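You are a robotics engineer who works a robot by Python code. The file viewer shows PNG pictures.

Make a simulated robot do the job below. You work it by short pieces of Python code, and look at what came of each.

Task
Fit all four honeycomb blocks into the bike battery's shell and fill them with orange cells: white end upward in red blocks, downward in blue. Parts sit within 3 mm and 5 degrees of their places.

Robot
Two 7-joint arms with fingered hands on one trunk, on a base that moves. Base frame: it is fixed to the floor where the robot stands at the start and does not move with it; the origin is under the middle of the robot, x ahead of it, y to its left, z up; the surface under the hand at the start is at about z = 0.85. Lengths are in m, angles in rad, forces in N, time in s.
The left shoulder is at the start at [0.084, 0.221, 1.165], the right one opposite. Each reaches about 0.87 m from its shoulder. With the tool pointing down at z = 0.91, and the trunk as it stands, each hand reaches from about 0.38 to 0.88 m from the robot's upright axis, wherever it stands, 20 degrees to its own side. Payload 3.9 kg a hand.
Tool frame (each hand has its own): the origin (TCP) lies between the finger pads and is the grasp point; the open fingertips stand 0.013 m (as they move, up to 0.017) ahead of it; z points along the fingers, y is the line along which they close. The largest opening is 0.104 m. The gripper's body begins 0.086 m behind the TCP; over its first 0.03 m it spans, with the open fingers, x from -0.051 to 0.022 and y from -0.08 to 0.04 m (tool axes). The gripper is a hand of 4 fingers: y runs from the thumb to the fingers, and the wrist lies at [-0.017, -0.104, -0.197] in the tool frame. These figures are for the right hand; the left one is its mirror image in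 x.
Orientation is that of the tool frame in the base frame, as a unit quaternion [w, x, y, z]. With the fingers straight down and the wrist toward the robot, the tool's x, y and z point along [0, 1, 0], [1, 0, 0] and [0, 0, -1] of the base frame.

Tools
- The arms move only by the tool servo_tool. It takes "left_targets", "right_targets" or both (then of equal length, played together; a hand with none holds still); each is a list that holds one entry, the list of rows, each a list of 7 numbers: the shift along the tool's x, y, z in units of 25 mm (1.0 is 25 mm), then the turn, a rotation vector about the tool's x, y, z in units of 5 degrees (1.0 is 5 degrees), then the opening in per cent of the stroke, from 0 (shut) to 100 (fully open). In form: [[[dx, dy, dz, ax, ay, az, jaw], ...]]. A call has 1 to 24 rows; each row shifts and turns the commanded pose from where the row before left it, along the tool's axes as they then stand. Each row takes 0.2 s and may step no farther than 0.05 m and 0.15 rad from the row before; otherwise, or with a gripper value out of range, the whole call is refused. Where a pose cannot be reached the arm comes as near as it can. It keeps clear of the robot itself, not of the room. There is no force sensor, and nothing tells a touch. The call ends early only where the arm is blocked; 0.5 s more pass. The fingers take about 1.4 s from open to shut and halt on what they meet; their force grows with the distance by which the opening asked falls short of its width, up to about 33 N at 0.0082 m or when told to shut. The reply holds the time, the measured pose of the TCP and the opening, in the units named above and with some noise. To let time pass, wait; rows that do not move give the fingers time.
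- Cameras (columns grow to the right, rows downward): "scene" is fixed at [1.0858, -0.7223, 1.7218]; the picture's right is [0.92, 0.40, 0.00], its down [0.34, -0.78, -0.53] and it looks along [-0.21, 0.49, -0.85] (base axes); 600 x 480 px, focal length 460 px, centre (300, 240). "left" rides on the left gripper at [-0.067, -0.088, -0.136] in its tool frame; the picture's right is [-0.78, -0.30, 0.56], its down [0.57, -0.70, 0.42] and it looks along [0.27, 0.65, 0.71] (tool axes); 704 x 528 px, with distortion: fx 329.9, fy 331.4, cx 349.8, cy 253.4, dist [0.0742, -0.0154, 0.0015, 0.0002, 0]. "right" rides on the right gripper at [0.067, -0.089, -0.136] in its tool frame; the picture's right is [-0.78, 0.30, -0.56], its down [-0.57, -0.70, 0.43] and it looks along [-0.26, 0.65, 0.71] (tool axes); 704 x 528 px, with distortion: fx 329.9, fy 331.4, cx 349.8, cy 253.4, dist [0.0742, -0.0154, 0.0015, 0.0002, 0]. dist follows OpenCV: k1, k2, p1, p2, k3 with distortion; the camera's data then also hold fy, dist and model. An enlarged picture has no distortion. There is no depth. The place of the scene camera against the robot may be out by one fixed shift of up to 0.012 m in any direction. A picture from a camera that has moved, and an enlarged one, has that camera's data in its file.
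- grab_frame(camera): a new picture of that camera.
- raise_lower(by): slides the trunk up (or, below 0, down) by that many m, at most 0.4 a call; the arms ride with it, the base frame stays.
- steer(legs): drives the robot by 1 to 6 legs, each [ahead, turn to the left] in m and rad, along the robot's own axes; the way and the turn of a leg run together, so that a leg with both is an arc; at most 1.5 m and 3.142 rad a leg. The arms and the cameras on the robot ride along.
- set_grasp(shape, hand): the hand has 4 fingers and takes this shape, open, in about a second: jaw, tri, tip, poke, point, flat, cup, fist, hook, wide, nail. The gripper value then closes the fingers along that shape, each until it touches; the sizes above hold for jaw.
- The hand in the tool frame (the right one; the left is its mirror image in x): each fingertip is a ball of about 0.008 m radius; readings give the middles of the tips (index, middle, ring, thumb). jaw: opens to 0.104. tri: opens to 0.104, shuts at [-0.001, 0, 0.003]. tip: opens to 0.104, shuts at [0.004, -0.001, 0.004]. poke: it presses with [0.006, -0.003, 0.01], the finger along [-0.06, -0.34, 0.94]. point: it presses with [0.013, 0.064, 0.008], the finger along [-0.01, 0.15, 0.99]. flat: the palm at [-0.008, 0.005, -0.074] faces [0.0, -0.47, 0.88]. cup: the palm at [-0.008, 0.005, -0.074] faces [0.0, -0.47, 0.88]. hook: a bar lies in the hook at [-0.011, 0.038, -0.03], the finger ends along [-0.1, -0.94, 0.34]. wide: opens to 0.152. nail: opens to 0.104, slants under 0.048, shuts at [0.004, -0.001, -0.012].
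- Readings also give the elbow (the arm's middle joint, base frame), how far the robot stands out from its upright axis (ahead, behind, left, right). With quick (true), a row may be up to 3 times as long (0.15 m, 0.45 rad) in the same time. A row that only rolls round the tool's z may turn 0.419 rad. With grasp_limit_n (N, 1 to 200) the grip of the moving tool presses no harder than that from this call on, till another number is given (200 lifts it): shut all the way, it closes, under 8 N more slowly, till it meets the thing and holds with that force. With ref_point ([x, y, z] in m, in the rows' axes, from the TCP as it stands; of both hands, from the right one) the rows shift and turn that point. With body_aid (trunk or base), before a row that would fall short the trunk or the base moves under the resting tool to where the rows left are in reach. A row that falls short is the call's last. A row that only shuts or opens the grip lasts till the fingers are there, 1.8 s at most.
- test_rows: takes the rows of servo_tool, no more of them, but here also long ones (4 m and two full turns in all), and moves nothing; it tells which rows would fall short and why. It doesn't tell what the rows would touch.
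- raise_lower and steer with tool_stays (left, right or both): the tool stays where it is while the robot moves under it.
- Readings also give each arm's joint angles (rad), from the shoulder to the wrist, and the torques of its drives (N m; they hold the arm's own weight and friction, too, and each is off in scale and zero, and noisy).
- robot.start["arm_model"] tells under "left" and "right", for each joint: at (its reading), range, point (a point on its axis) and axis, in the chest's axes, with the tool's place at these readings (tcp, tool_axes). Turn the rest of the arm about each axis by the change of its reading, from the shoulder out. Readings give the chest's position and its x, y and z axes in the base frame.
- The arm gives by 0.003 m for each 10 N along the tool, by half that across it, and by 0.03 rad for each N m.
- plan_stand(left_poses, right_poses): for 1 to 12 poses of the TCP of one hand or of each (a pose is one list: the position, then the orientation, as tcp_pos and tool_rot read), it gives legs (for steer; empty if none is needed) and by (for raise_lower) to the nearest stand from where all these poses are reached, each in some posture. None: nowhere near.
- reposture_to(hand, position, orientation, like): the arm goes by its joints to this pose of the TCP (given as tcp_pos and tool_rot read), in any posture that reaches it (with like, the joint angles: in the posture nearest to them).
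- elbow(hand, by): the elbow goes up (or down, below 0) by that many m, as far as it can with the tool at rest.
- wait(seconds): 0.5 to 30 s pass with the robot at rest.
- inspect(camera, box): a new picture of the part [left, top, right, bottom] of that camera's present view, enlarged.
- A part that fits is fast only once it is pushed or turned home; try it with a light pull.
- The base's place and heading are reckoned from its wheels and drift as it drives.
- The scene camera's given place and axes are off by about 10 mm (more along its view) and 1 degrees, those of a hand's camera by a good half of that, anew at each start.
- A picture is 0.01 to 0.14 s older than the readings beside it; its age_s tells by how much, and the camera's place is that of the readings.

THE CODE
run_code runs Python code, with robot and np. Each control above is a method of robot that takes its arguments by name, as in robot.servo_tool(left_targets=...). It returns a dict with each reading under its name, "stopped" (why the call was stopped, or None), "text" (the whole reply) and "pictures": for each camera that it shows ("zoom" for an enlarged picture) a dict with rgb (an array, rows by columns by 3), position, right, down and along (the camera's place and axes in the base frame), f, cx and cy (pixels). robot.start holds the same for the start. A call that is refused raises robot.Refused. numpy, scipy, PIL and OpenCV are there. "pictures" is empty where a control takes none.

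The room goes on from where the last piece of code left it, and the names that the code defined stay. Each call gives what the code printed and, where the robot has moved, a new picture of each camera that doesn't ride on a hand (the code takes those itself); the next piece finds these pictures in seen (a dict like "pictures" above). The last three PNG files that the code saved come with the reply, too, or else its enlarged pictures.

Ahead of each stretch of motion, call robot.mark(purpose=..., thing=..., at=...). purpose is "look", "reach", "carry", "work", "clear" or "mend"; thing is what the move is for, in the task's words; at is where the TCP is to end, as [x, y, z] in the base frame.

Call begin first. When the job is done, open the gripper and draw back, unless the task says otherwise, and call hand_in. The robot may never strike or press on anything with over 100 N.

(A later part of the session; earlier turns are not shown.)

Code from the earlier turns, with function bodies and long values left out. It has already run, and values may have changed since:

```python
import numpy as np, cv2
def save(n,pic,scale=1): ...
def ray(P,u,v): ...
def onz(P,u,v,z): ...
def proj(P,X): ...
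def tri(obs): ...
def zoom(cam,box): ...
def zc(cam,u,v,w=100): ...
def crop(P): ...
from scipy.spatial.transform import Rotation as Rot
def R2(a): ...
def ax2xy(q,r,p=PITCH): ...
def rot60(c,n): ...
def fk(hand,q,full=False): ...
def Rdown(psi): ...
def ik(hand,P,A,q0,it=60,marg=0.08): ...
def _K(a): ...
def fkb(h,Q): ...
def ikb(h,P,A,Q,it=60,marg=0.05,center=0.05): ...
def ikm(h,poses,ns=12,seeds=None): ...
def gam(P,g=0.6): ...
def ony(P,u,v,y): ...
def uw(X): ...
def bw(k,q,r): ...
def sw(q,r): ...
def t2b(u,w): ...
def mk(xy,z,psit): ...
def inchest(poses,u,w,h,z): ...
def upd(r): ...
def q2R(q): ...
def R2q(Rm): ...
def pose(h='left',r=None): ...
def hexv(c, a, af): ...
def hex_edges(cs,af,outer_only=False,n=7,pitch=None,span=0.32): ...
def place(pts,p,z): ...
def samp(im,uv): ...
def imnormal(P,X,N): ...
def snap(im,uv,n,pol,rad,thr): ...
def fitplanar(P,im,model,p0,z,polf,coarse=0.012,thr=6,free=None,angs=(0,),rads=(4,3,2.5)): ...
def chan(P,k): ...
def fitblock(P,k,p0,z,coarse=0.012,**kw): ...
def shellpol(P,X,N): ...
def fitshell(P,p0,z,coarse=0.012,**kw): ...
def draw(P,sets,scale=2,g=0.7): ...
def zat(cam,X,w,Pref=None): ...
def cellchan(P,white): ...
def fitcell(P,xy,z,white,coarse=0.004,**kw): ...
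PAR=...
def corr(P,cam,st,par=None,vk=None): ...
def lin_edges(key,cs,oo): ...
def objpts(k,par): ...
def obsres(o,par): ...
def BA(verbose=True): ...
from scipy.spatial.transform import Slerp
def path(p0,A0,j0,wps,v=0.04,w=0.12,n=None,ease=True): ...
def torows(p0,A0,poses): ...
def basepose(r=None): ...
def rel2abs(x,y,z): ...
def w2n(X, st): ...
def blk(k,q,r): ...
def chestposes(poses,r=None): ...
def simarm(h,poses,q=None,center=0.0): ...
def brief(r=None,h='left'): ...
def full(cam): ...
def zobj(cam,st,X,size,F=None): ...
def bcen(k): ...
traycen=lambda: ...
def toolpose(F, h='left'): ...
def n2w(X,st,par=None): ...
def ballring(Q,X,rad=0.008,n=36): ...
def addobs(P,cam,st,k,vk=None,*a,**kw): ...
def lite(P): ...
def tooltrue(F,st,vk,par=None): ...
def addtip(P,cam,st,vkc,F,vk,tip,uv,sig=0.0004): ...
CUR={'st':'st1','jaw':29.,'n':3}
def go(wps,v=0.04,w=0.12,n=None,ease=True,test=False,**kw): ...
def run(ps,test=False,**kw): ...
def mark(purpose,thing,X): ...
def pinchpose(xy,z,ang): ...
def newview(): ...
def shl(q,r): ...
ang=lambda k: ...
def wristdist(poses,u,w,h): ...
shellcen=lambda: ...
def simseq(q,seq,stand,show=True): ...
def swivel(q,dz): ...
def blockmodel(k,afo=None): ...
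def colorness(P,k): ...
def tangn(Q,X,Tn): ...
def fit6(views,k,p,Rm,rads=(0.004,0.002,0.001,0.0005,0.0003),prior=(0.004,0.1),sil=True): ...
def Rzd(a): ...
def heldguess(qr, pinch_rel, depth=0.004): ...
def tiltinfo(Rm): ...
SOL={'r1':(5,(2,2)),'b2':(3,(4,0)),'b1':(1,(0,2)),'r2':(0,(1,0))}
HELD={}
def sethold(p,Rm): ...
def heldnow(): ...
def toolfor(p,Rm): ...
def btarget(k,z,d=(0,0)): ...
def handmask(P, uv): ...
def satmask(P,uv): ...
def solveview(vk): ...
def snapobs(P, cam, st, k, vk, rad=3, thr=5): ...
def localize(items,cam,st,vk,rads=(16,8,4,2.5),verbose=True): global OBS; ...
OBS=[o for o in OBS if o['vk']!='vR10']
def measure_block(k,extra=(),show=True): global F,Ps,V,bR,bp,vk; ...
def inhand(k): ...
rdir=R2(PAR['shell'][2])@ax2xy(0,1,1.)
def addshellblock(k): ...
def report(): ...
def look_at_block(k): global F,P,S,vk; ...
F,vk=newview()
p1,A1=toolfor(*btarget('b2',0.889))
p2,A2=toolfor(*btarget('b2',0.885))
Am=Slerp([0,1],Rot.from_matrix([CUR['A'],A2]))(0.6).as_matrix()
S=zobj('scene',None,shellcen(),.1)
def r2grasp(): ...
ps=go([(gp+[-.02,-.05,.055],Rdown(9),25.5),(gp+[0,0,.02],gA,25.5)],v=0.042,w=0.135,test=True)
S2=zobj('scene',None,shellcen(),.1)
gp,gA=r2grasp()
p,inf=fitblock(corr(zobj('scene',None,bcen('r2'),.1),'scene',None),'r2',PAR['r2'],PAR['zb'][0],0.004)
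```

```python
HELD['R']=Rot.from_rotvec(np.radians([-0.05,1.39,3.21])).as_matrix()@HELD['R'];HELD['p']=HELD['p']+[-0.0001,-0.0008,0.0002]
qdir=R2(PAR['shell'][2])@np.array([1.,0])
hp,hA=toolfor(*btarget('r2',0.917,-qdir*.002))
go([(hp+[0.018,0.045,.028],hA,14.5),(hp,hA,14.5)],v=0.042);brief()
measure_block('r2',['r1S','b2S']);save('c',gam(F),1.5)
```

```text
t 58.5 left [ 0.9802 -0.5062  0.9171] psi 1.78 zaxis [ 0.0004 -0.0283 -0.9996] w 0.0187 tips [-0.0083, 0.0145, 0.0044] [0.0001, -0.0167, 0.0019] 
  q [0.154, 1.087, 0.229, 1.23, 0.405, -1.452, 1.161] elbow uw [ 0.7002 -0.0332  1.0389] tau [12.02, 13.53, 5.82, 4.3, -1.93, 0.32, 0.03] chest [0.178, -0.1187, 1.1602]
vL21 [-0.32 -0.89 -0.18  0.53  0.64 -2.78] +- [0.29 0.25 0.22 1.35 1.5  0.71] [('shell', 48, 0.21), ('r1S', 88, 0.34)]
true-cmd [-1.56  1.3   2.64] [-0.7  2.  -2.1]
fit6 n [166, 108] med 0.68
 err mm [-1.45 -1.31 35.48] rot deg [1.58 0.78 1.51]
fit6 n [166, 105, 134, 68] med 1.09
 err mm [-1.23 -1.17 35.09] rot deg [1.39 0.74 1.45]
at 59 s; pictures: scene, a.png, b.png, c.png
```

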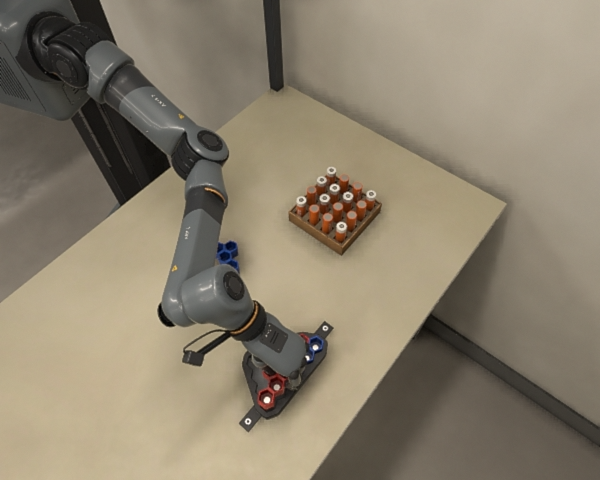

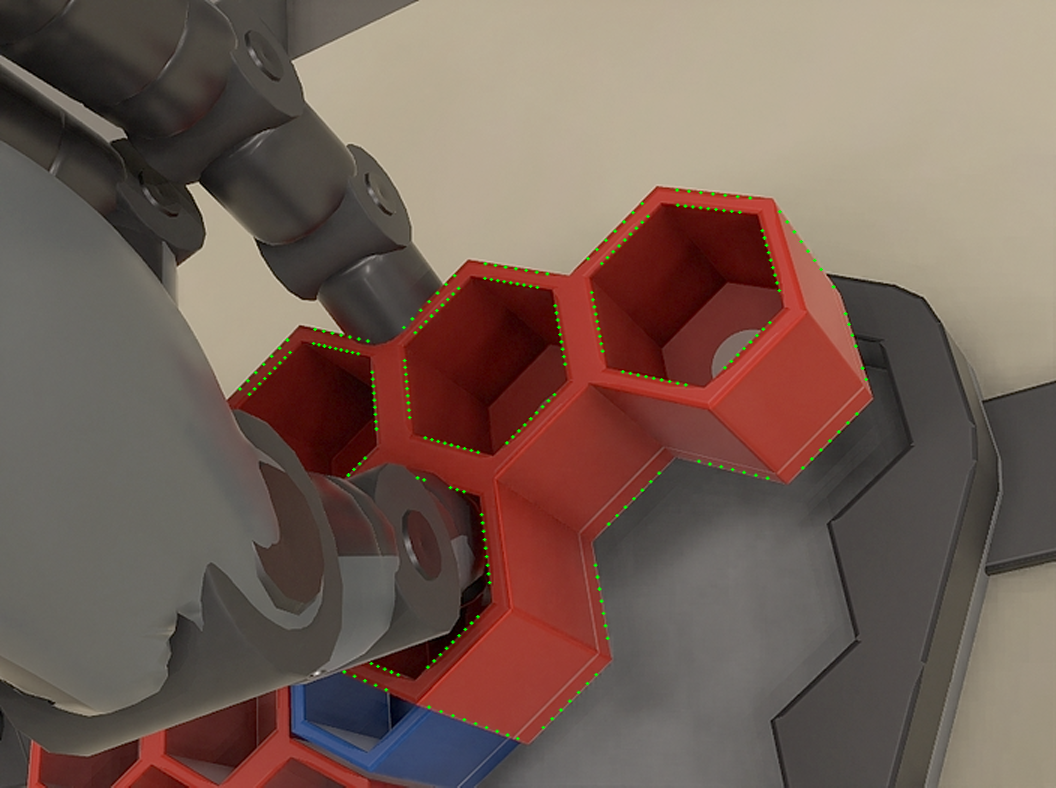

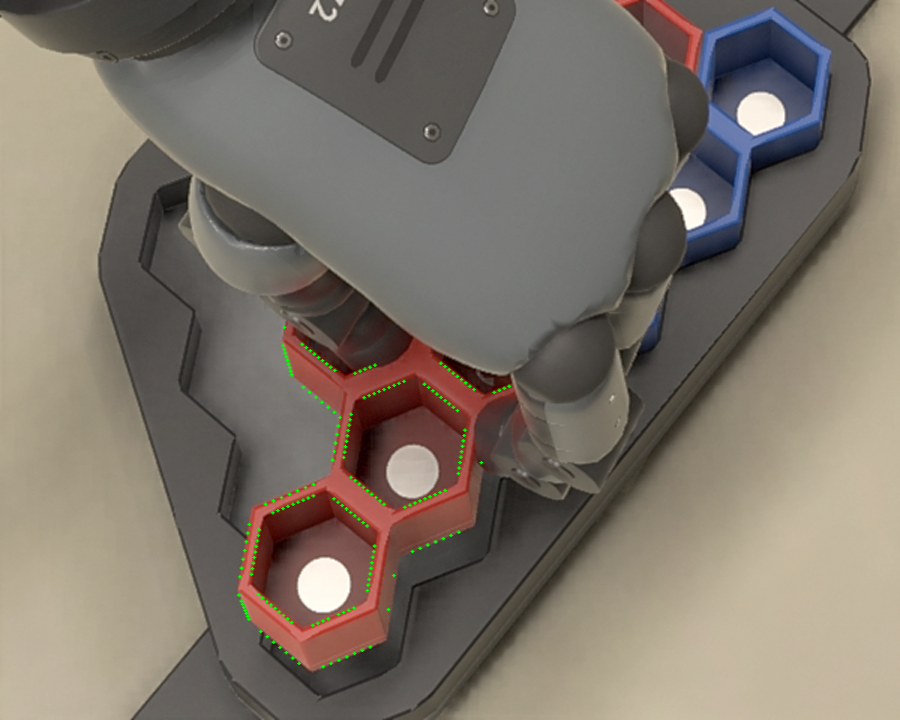

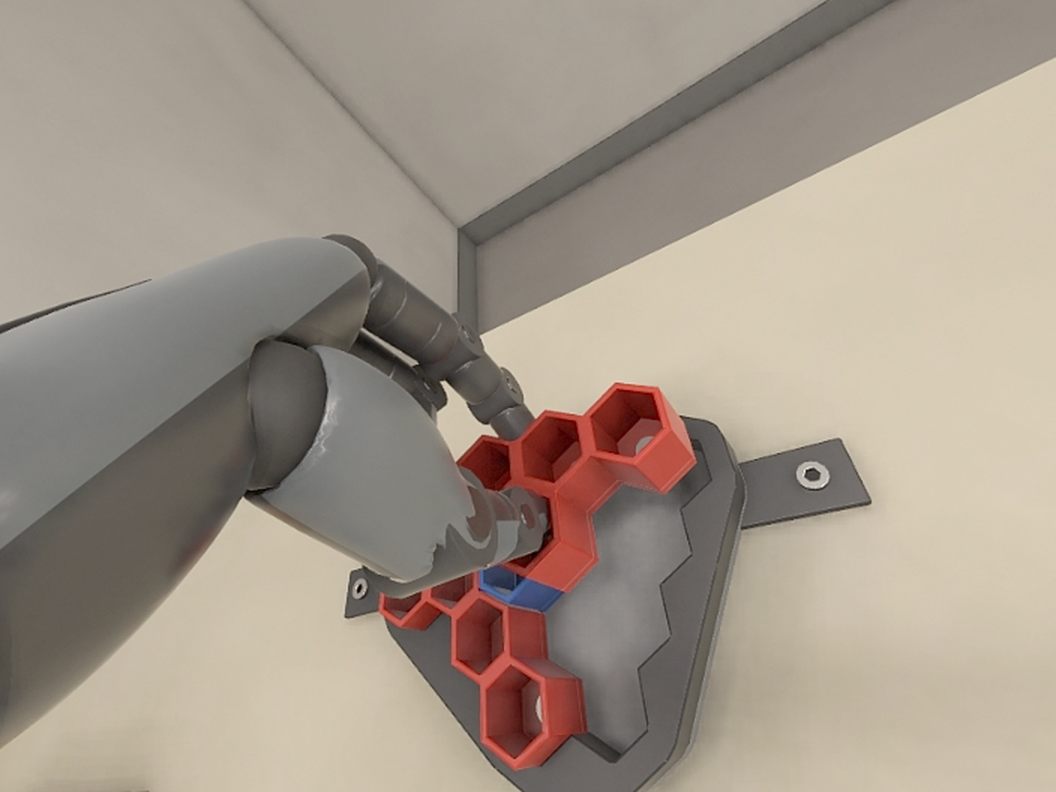

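```python
run([(*toolfor(*btarget('r2',0.912,-qdir*.002)),14.5),(*toolfor(*btarget('r2',0.905,-qdir*.001)),14.5),(*toolfor(*btarget('r2',0.901)),14.5)]);brief()
measure_block('r2',['r1S','b2S'])
```

```text
t 59.8 left [ 0.9831 -0.5061  0.8989] psi 0.68 zaxis [ 0.0187 -0.055  -0.9983] w 0.0176 tips [-0.0083, 0.0145, 0.0044] [0.0001, -0.0167, 0.0019] 
  q [0.108, 1.054, 0.244, 1.246, 0.384, -1.381, 1.173] elbow uw [ 0.6926 -0.0268  1.0276] tau [12.43, 14.05, 6.08, 3.37, -1.95, 0.27, 0.09] chest [0.1781, -0.1185, 1.1602]
vL22 [-0.51  0.72  0.04  0.79  1.32 -0.77] +- [0.31 0.22 0.24 1.44 1.76 0.79] [('shell', 35, 0.23), ('r1S', 86, 0.33)]
true-cmd [ 0.15 -0.14 -0.82] [-4.8 -4.1  4.5]
fit6 n [156, 108] med 0.7
 err mm [-0.51 -0.33 16.51] rot deg [ 0.21 -0.17  0.05]
fit6 n [152, 102, 138, 67] med 0.95
 err mm [-0.01 -0.14 15.72] rot deg [ 0.35 -0.21  0.24]
at 60 s; pictures: scene, a.png, b.png
```

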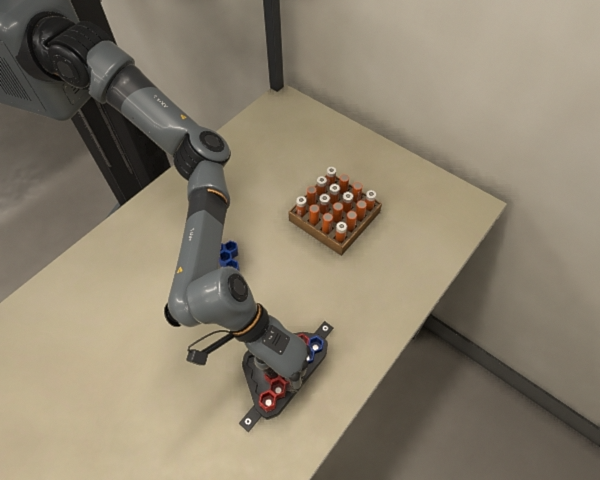

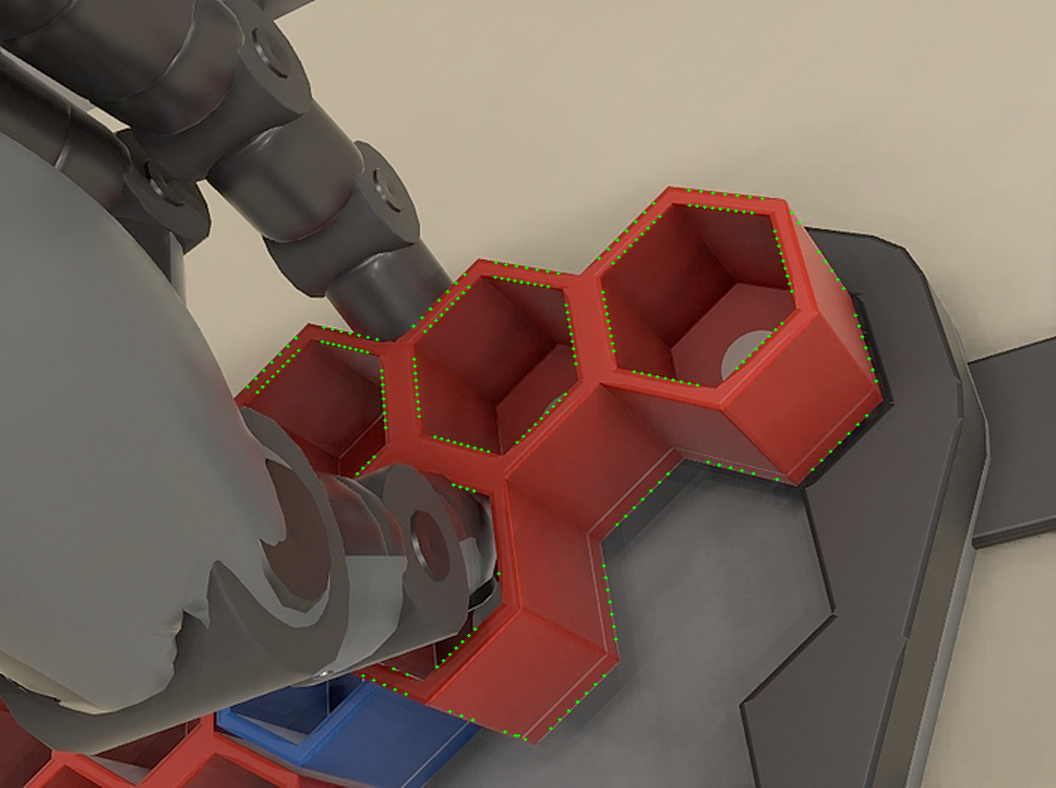

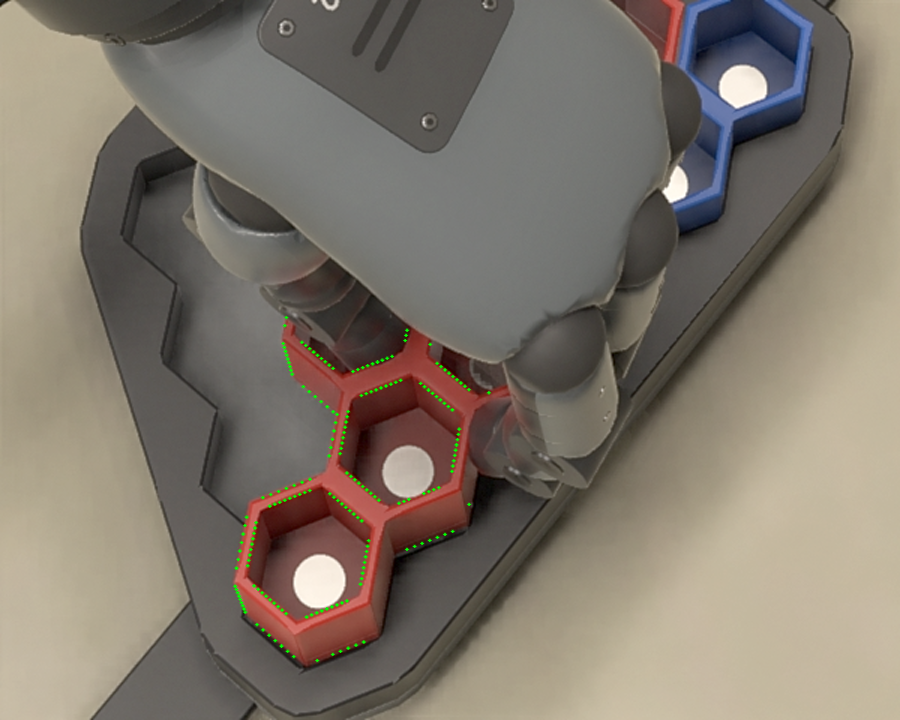

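```python
run([(*toolfor(*btarget('r2',z)),14.5) for z in (0.8975,0.895,0.892)]);brief()
measure_block('r2',['r1S','b2S'])
```

```text
t 60.9 left [ 0.9828 -0.5069  0.8887] psi 0.34 zaxis [ 0.0115 -0.0593 -0.9982] w 0.0165 tips [-0.0078, 0.0142, 0.0037] [-0.0003, -0.0175, 0.0028] 
  q [0.108, 1.045, 0.237, 1.232, 0.382, -1.361, 1.171] elbow uw [ 0.6922 -0.0254  1.0249] tau [12.06, 14.01, 5.78, 3.3, -2.18, 0.26, 0.06] chest [0.1783, -0.1187, 1.1602]
vL23 [-0.54  1.09 -0.22  0.7   2.96 -1.85] +- [0.39 0.22 0.25 1.44 2.35 0.93] [('shell', 35, 0.24), ('r1S', 86, 0.39)]
true-cmd [ 0.26 -0.96 -1.55] [ 6.   2.2 -1. ]
fit6 n [148, 88] med 0.71
 err mm [-0.54 -0.99  6.61] rot deg [ 1.15 -1.22 -0.37]
fit6 n [151, 84, 128, 63] med 0.81
 err mm [-0.3  -0.87  6.22] rot deg [ 1.42 -1.14 -0.13]
at 61 s; pictures: scene, a.png, b.png
```

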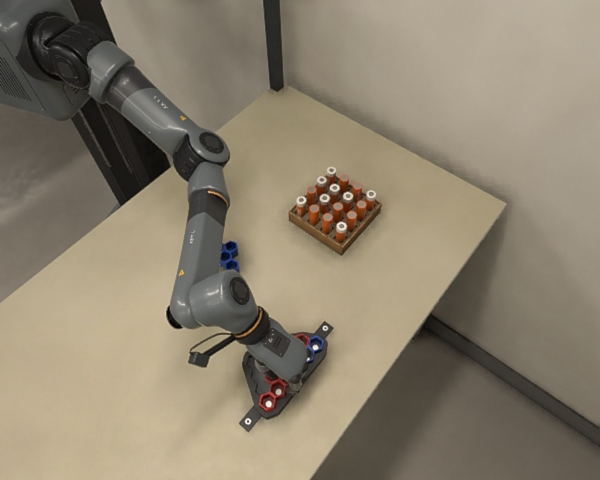

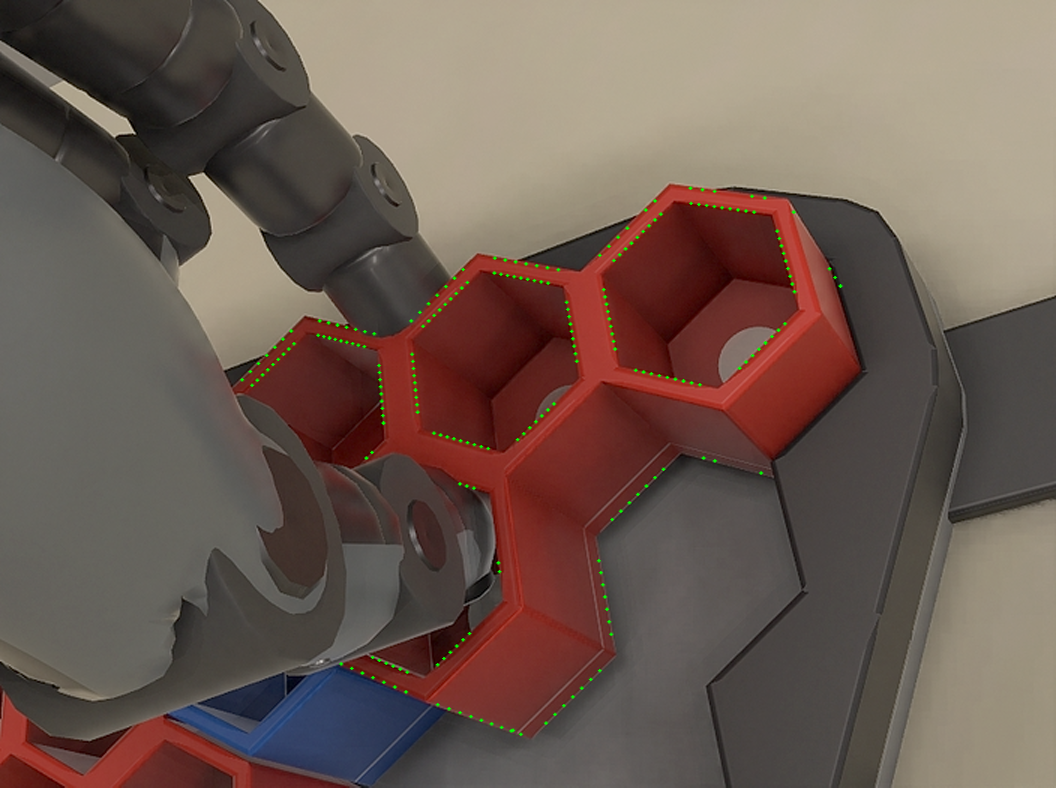

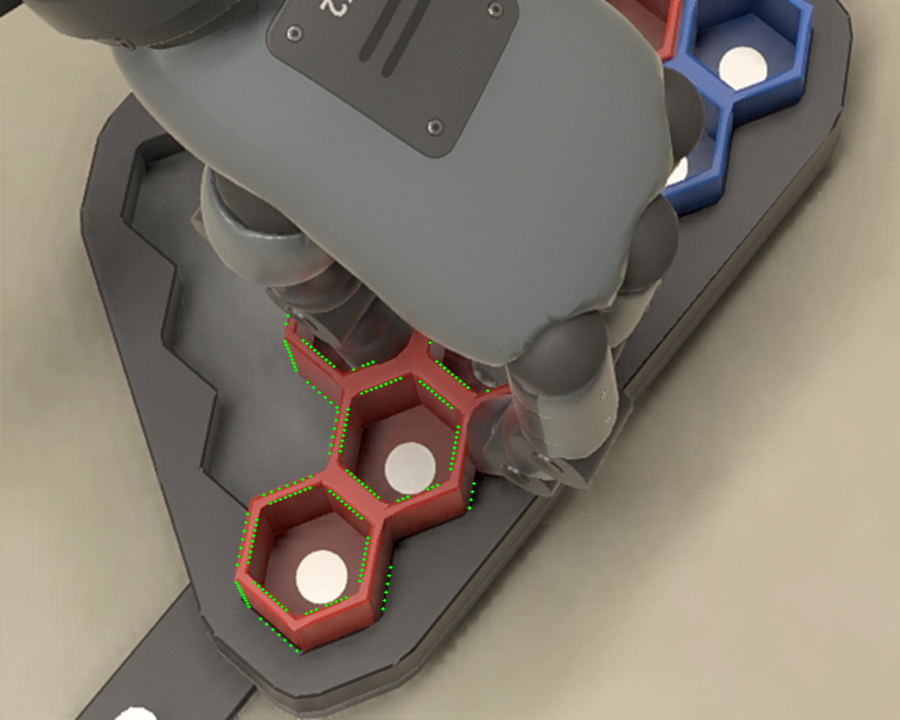

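```python
p2,A2=toolfor(*btarget('r2',0.8852,-rdir*.0004))
Am=Slerp([0,1],Rot.from_matrix([CUR['A'],A2]))(0.7).as_matrix()
run([(p2+[0,0,.002],Am,14.5),(p2,Am,14.5)]);brief()
mark('clear','red honeycomb block',p2+[0,0,.04])
run([(p2,Am,23.3)]);brief()
PINCH=np.array([-0.0048,0.0,0.0038])
b1grasp=lambda:pinchpose(blk('b1',0,-.5),PAR['zb'][0]-0.0040,ang('b1')-210)
gp,gA=b1grasp()
run([(p2+[0,0,.006],Am,23.3),(p2+[0,0,.018],Am,23.3),(p2+[-0.01,0.008,.04],Rdown(-3),23.3)]);brief()
ps=go([(gp+[.04,-.04,.05],Rdown(-36),23.3),(gp+[0,0,.02],gA,23.3)],v=0.042,w=0.135,test=True)
simarm('left',[(w2n(p,'st3'),A) for p,A,j in ps]+[(w2n(gp,'st3'),gA)]);
save('a',gam(zobj('right','st3',shellcen(),.15)),1.5)
```

```text
t 61.8 left [ 0.9846 -0.5069  0.8848] psi 0.33 zaxis [ 0.0016 -0.072  -0.9974] w 0.017 tips [-0.0078, 0.0142, 0.0037] [-0.0003, -0.0175, 0.0028] 
  q [0.106, 1.038, 0.248, 1.22, 0.393, -1.344, 1.166] elbow uw [ 0.6916 -0.0285  1.0249] tau [12.18, 13.96, 6.28, 3.28, -2.42, 0.46, 0.04] chest [0.1776, -0.1186, 1.1602]
t 63.1 left [ 0.9853 -0.5054  0.884 ] psi 0.33 zaxis [ 0.0044 -0.072  -0.9974] w 0.0231 tips [-0.0088, 0.0187, 0.0041] [0.0001, -0.0204, 0.0036] 
  q [0.108, 1.038, 0.246, 1.218, 0.393, -1.342, 1.166] elbow uw [ 0.6916 -0.0285  1.0249] tau [11.86, 13.66, 6.02, 4.02, -1.96, 0.32, 0.09] chest [0.178, -0.1186, 1.1602]
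t 64.3 left [ 0.9742 -0.4992  0.9236] psi -1.94 zaxis [ 0.0027 -0.0057 -1.    ] w 0.0238 tips [-0.0088, 0.0187, 0.0041] [0.0001, -0.0204, 0.0036] 
  q [0.086, 1.103, 0.265, 1.311, 0.438, -1.464, 1.114] elbow uw [ 0.6973 -0.0196  1.0414] tau [12.11, 13.66, 6.18, 3.22, -1.83, 0.19, 0.01] chest [0.1788, -0.1175, 1.1589]
8 every row is in reach
[-0.05  1.08  0.36  1.47  0.46 -1.48  1.07] 0.0 elbow [ 0.6671 -0.1715  1.0306]
[-0.24  1.01  0.5   1.7   0.5  -1.5   1.01] 0.0 elbow [ 0.6564 -0.1248  1.0182]
[-0.39  0.93  0.61  1.89  0.53 -1.49  0.93] 0.0 elbow [ 0.6399 -0.0844  1.0081]
[-0.52  0.84  0.7   2.06  0.57 -1.47  0.83] 0.0 elbow [ 0.6189 -0.0478  1.0011]
[-0.63  0.74  0.77  2.2   0.62 -1.44  0.72] 0.0 elbow [ 0.5942 -0.0142  0.9974]
[-0.73  0.64  0.83  2.32  0.69 -1.39  0.6 ] 0.0 elbow [0.5651 0.0168 0.9969]
[-0.82  0.53  0.83  2.39  0.72 -1.32  0.48] 0.0 elbow [0.5344 0.0403 0.9963]
[-0.86  0.48  0.82  2.42  0.74 -1.27  0.42] 0.0 elbow [0.5182 0.0509 0.9974]
[-0.85  0.46  0.77  2.39  0.69 -1.23  0.41] 0.0 elbow [0.5111 0.0507 0.9925]
at 64 s; pictures: scene, a.png
```

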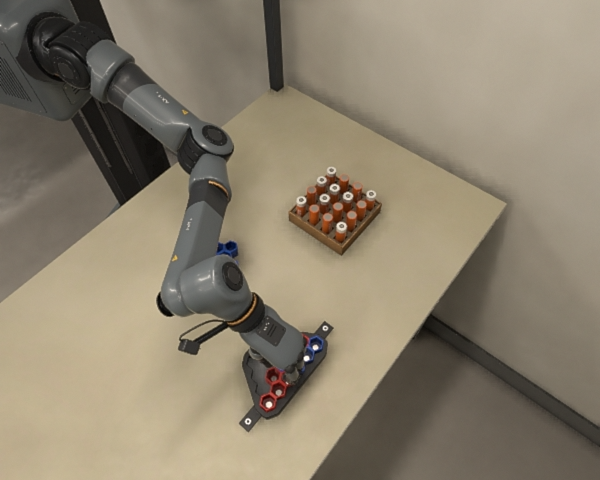

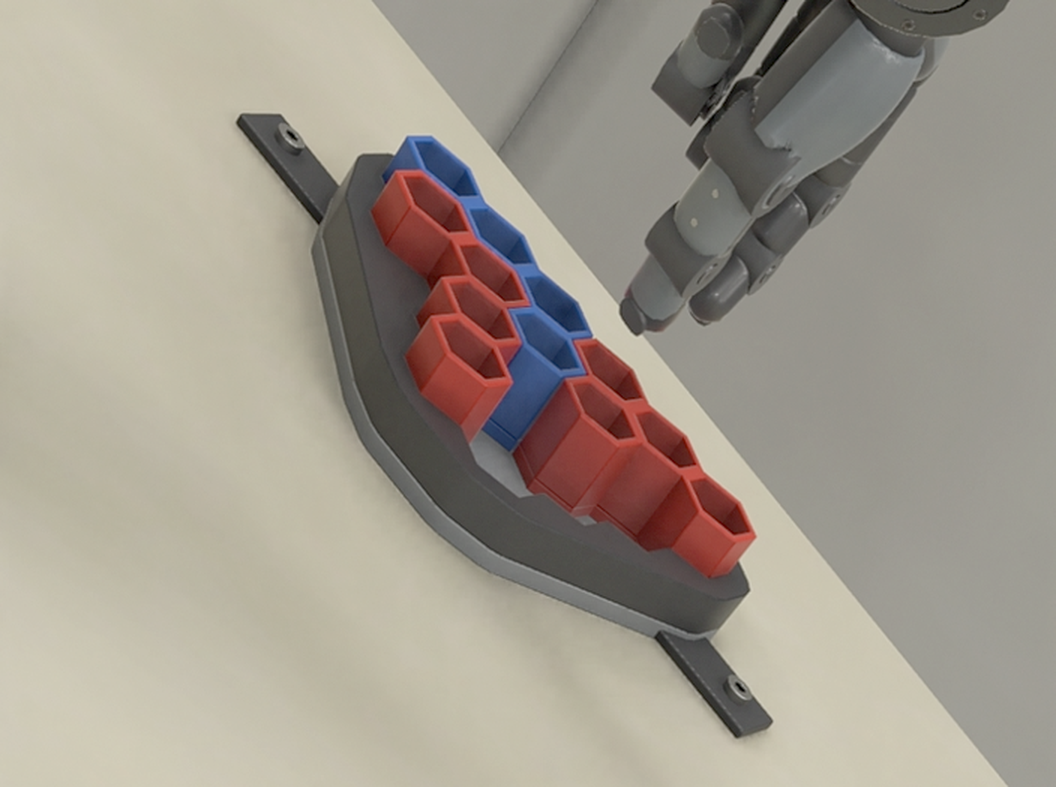

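```python
mark('reach','blue honeycomb block',gp)
run(ps);brief();look_at_block('b1')
def refit_shell_blocks(show=None):
    # the blocks may have shifted a little: fit each anew from the scene camera at the known height
    global OBS
    S2=zobj('scene',None,shellcen(),.1);Q=corr(S2,'scene',None);sets=[]
    for k in SOL:
        if k+'S' in PAR:
            p,inf=fitblock(Q,k,PAR[k+'S'],PAR['zb2'][0],.002,free=[0,1,2,3]);sets.append((inf['uv'],(0,255,0)))
            print(k,'moved',np.round((p[:3]-PAR[k+'S'])*1e3,2),round(inf['frac'],2))
            if inf['frac']>.5:PAR[k+'S']=p[:3].copy()
    report()
    if show:save(show,draw(Q,sets,1.7))
addshellblock('r2');refit_shell_blocks('c')
```

```text
t 66.3 left [ 0.7719 -0.3133  0.8961] psi -44.72 zaxis [ 0.0049 -0.0066 -1.    ] w 0.0238 tips [-0.0088, 0.0187, 0.0041] [0.0001, -0.0204, 0.0036] 
  q [-0.857, 0.466, 0.808, 2.414, 0.712, -1.26, 0.429] elbow uw [0.4798 0.1846 0.9948] tau [-2.21, 5.29, 6.25, 4.0, -1.45, 0.4, 0.06] chest [0.1786, -0.1174, 1.1588]
scene sees b1 [-0.13 -0.04 -0.24] 0.52
vL24 [-0.4   0.32 -0.16  0.66  0.27 -0.21] +- [0.21 0.25 0.27 1.51 1.41 0.95] [('b1', 119, 0.36)]
true-cmd [ 2.5   1.04 -1.78] [-0.8 -4.2  2.6]
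r1 moved [ 0.02 -0.22 -0.85] 0.86
b2 moved [ 0.28  0.08 -2.09] 0.88
r2 moved [ 0.45 -0.3  -0.03] 0.89
r1 offset mm [0.01 0.1 ] deg -0.03
b2 offset mm [0.28 0.08] deg -0.12
r2 offset mm [ 0.45 -0.3 ] deg -0.0
at 66 s; pictures: scene, a.png, b.png, c.png
```

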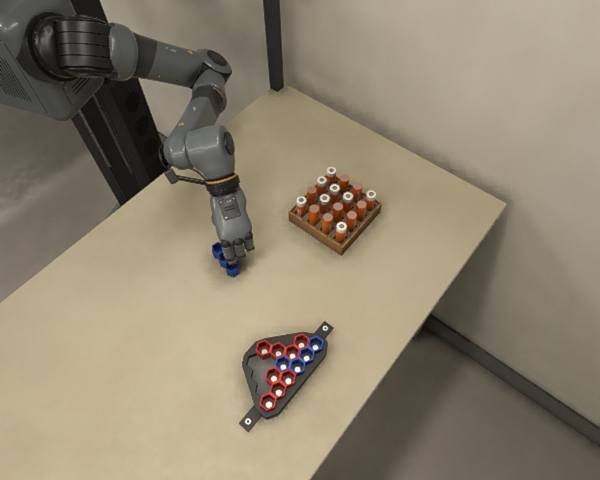

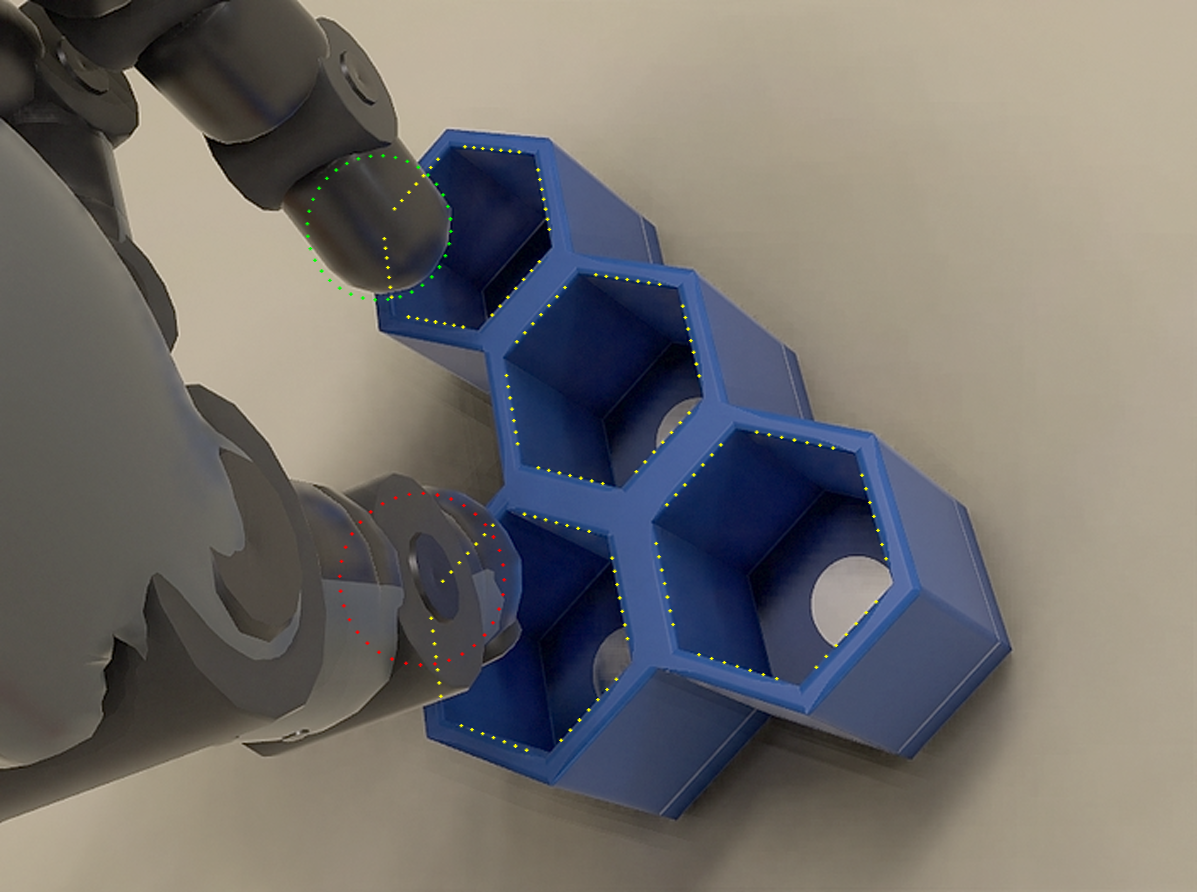

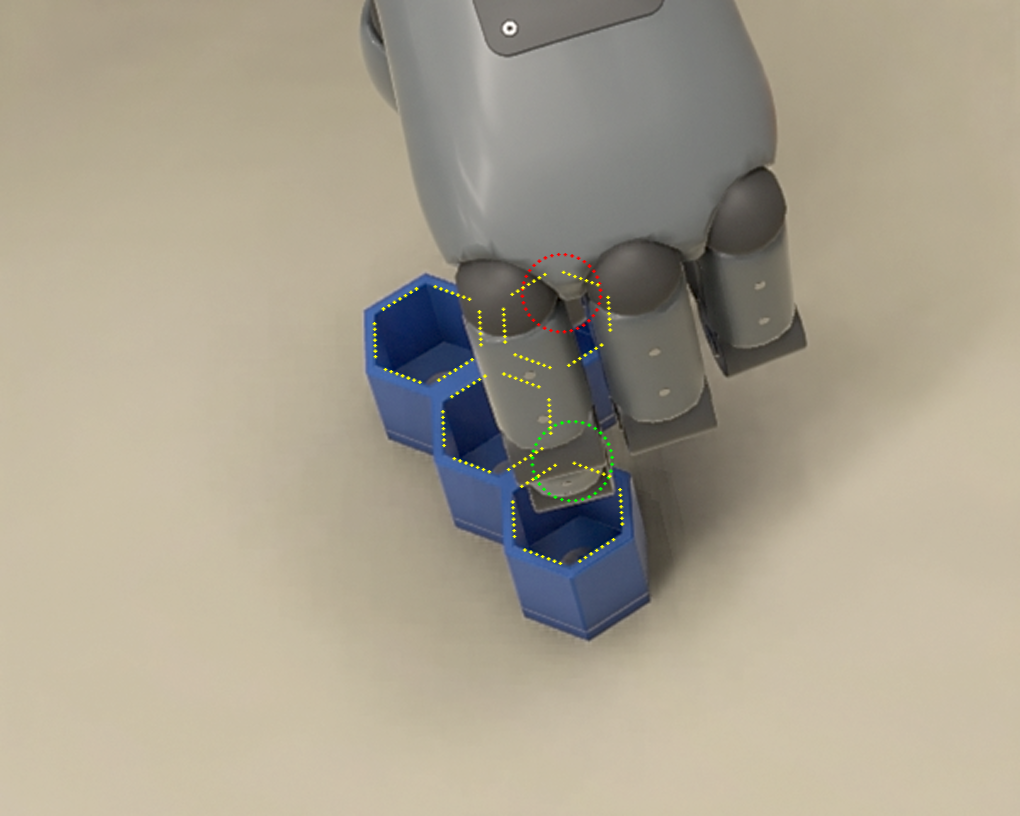

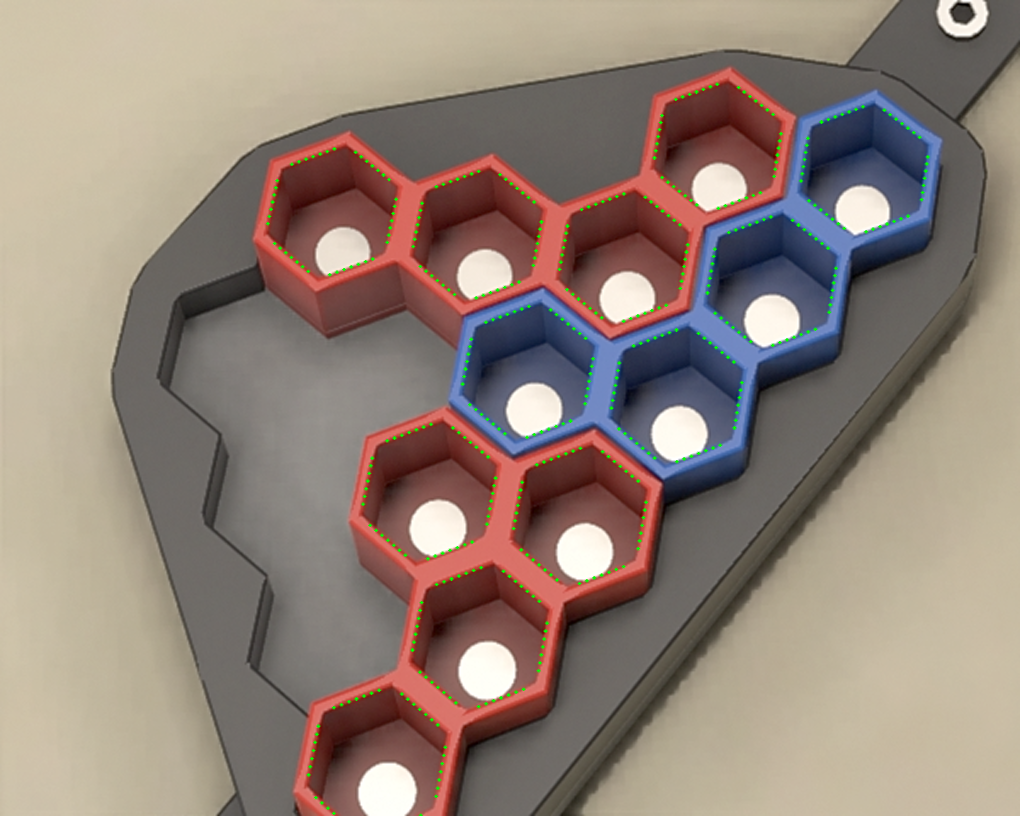

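```python
PINCH=np.array([-0.005,0.0005,0.0038]);gp,gA=b1grasp()
run([(gp+[0,0,.012],gA,23.3),(gp+[0,0,.005],gA,23.3),(gp,gA,23.3)]);brief()
sethold(np.array([*PAR['b1'][:2],PAR['zb'][0]]),Rzd(ang('b1')))
p,inf=fitblock(corr(zobj('scene',None,bcen('b1'),.1),'scene',None),'b1',PAR['b1'],PAR['zb'][0],0.004);print((p[:3]-PAR['b1'])*1e3,inf['frac'])
assert inf['frac']>.35 and np.abs(p[:2]-PAR['b1'][:2]).max()<.003
run([(gp,gA,18)]);brief();inhand('b1')
mark('carry','blue honeycomb block',toolfor(*btarget('b1',0.885))[0])
go([(gp+[0,0,.025],gA,18),(gp+[0.03,-0.035,.06],Rdown(-49),18)],v=0.035);brief();inhand('b1')
save('a',gam(zobj('left','st3',heldnow()[0],0.13)),1.5)
```

```text
t 67.1 left [ 0.7694 -0.3137  0.8775] psi -44.61 zaxis [ 0.0023 -0.0055 -1.    ] w 0.0238 tips [-0.0088, 0.0187, 0.0041] [0.0001, -0.0204, 0.0036] 
  q [-0.852, 0.443, 0.757, 2.398, 0.661, -1.225, 0.428] elbow uw [0.4745 0.1823 0.9895] tau [-2.83, 4.51, 5.9, 4.55, -1.64, 0.52, 0.05] chest [0.1787, -0.1173, 1.1588]
[-0.7767 -0.4903 -4.1387] 0.4166666666666667
t 68.2 left [ 0.7692 -0.3138  0.8777] psi -44.72 zaxis [ 0.0042 -0.0048 -1.    ] w 0.0207 tips [-0.008, 0.0156, 0.0031] [0.0032, -0.0168, 0.0024] 
  q [-0.853, 0.442, 0.757, 2.398, 0.661, -1.225, 0.426] elbow uw [0.4745 0.1823 0.9895] tau [-3.03, 4.52, 5.53, 4.31, -1.71, 0.49, 0.04] chest [0.1787, -0.1173, 1.1588]
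fit6 n [135, 99] med 0.51
in hand [ 1.4  -1.99 -0.66] [0.89 2.25 6.08] 0.0207 [-0.008, 0.0156, 0.0031] [0.0032, -0.0168, 0.0024]
t 69.7 left [ 0.7991 -0.3483  0.939 ] psi -47.91 zaxis [ 0.001  -0.0082 -1.    ] w 0.0208 tips [-0.0081, 0.016, 0.0041] [0.0, -0.0173, 0.0028] 
  q [-0.759, 0.66, 0.902, 2.313, 0.859, -1.354, 0.422] elbow uw [0.5438 0.1698 1.0065] tau [-1.34, 6.44, 6.3, 3.34, -1.74, 0.61, 0.04] chest [0.1786, -0.1172, 1.1588]
fit6 n [136, 93] med 0.39
in hand [-0.19 -0.98  0.23] [-0.15  1.45  0.2 ] 0.0208 [-0.0081, 0.016, 0.0041] [0.0, -0.0173, 0.0028]
at 70 s; pictures: scene, a.png
```

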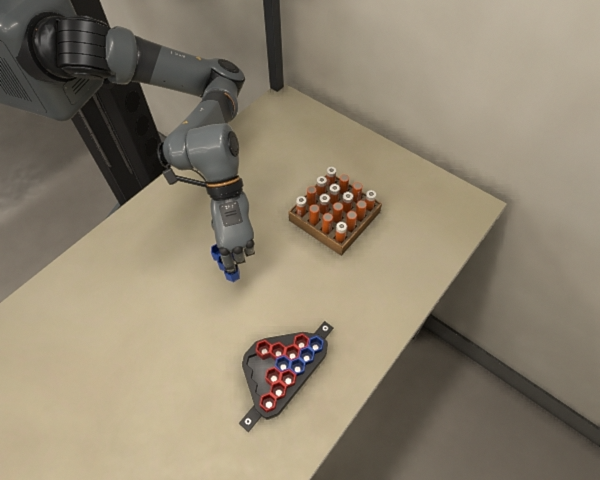

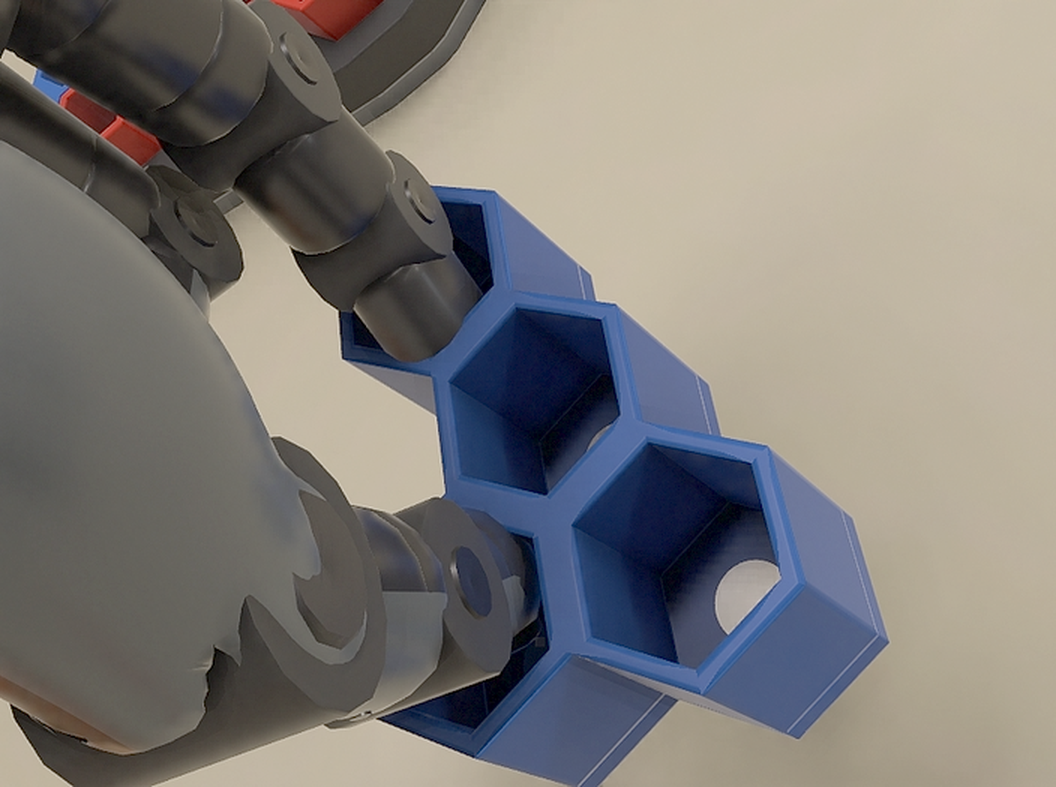

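```python
HELD['R']=Rot.from_rotvec(np.radians([0,1.45,0.8])).as_matrix()@HELD['R'];HELD['p']=HELD['p']+[-0.0001,-0.001,0.0002]
outd=R2(PAR['shell'][2]+np.radians(150))@np.array([1.,0])
hp,hA=toolfor(*btarget('b1',0.9175,outd*.002))
go([(hp+[-0.02,0.03,.02],hA,18),(hp,hA,18)],v=0.042);brief()
measure_block('b1',['r1S','b2S','r2S']);save('c',gam(F),1.5)
```

```text
t 71.4 left [ 0.9481 -0.51    0.9174] psi -60.56 zaxis [-0.024  -0.0187 -0.9995] w 0.0211 tips [-0.0081, 0.016, 0.0041] [0.0, -0.0173, 0.0028] 
  q [-0.141, 1.178, 0.463, 1.349, 1.127, -1.121, 0.026] elbow uw [0.6953 0.0297 1.0599] tau [8.57, 13.46, 7.39, 3.05, -1.27, 0.58, 0.12] chest [0.1778, -0.1195, 1.1596]
vL25 [ 0.36  0.25  0.39  0.32 -0.46 -1.88] +- [0.18 0.25 0.3  1.33 1.31 0.67] [('r1S', 127, 0.5), ('b2S', 95, 0.25)]
true-cmd [-2.46 -2.02  1.37] [ 0.1 -0.8  1.3]
fit6 n [140, 81] med 0.32
 err mm [-3.82 -3.57 34.48] rot deg [ 0.3  -0.36 -0.02]
fit6 n [138, 83, 31, 58] med 0.59
 err mm [-3.95 -3.49 34.74] rot deg [ 0.27 -0.35 -0.02]
at 71 s; pictures: scene, a.png, b.png, c.png
```

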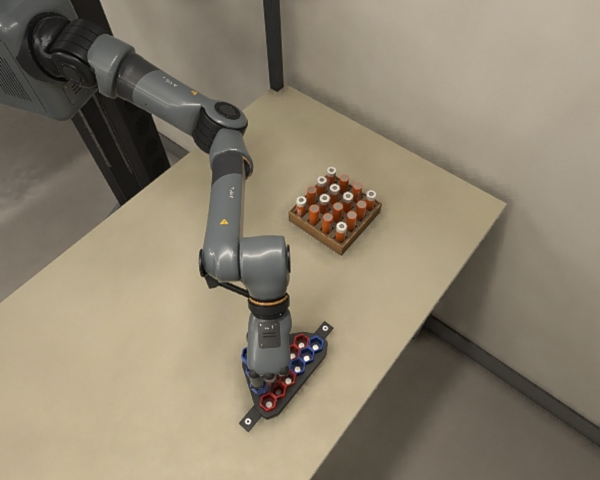

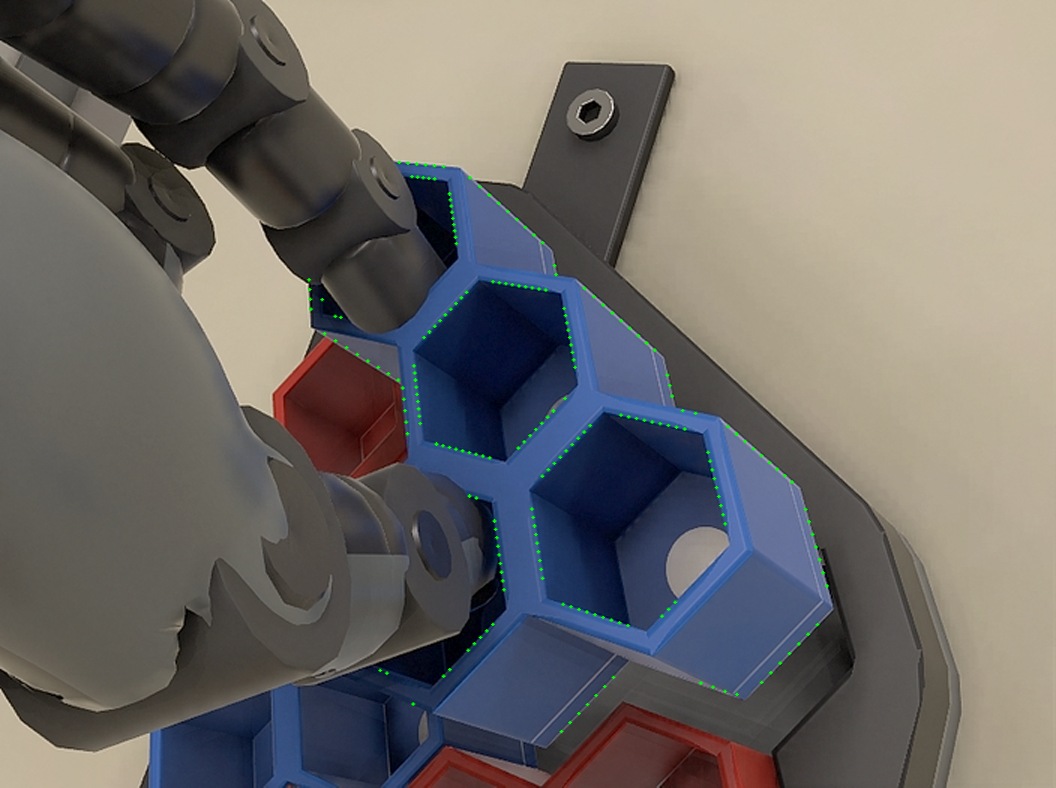

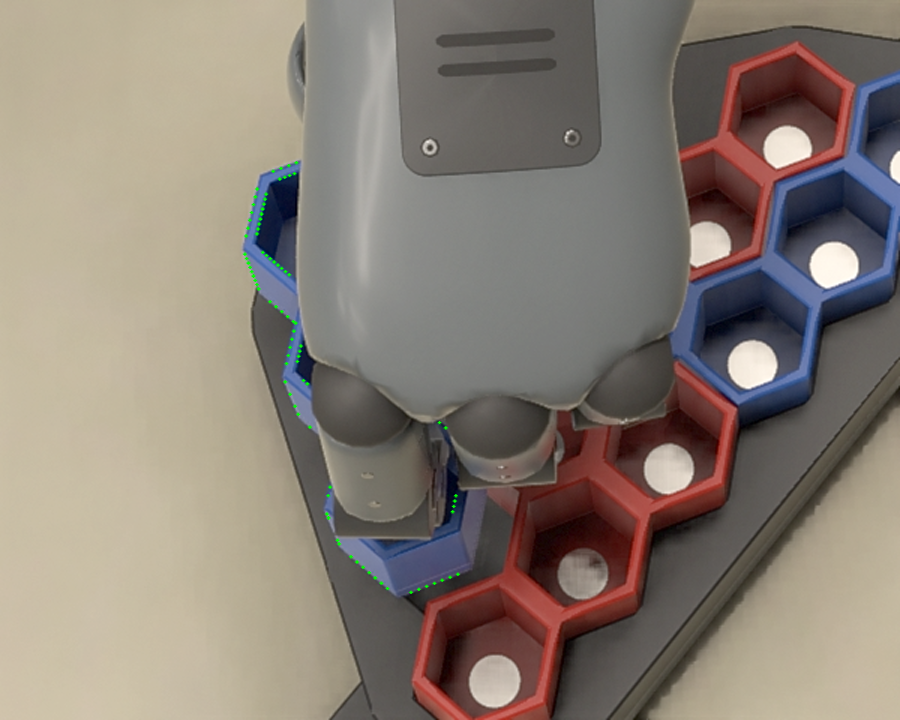

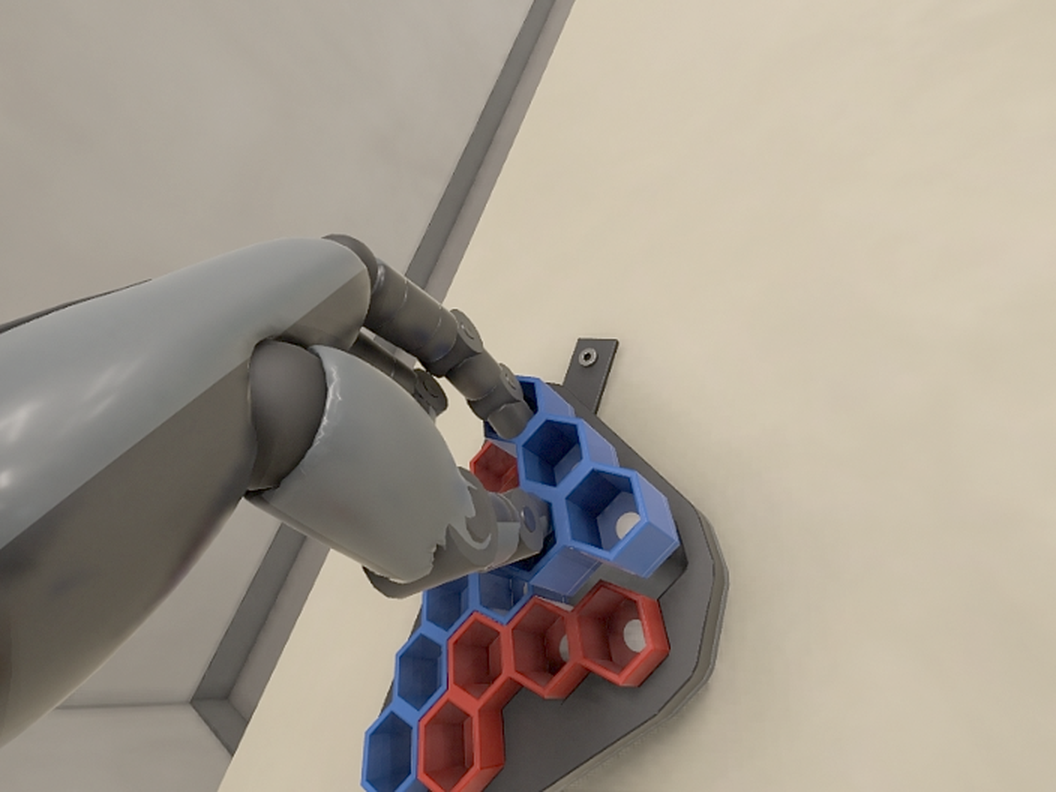

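```python
run([(*toolfor(*btarget('b1',0.914,outd*.004)),18),(*toolfor(*btarget('b1',0.909,outd*.003)),18),(*toolfor(*btarget('b1',0.904,outd*.001)),18),(*toolfor(*btarget('b1',0.9012)),18)]);brief()
measure_block('b1',['r1S','b2S','r2S'])
```

```text
t 72.6 left [ 0.954  -0.5063  0.9001] psi -60.45 zaxis [-0.0274 -0.0217 -0.9994] w 0.0211 tips [-0.0081, 0.016, 0.0041] [0.0, -0.0173, 0.0028] 
  q [-0.134, 1.155, 0.45, 1.314, 1.131, -1.091, -0.009] elbow uw [0.6909 0.0286 1.0528] tau [9.6, 14.38, 7.02, 3.07, -1.14, 0.51, 0.0] chest [0.1776, -0.1194, 1.1596]
vL26 [-0.53  1.17  1.83  0.94  2.28 -1.14] +- [0.22 0.28 0.36 1.66 1.88 0.69] [('shell', 8, 0.43), ('r1S', 119, 0.54), ('b2S', 76, 0.41)]
true-cmd [0.78 0.45 0.33] [-0.8  2.6  0.6]
fit6 n [122, 87] med 0.51
 err mm [ 0.86  0.4  17.55] rot deg [-0.28  0.89  0.05]
fit6 n [122, 87, 28, 78] med 0.68
 err mm [ 0.84  0.4  17.57] rot deg [-0.36  0.96  0.01]
at 73 s; pictures: scene, a.png, b.png
```

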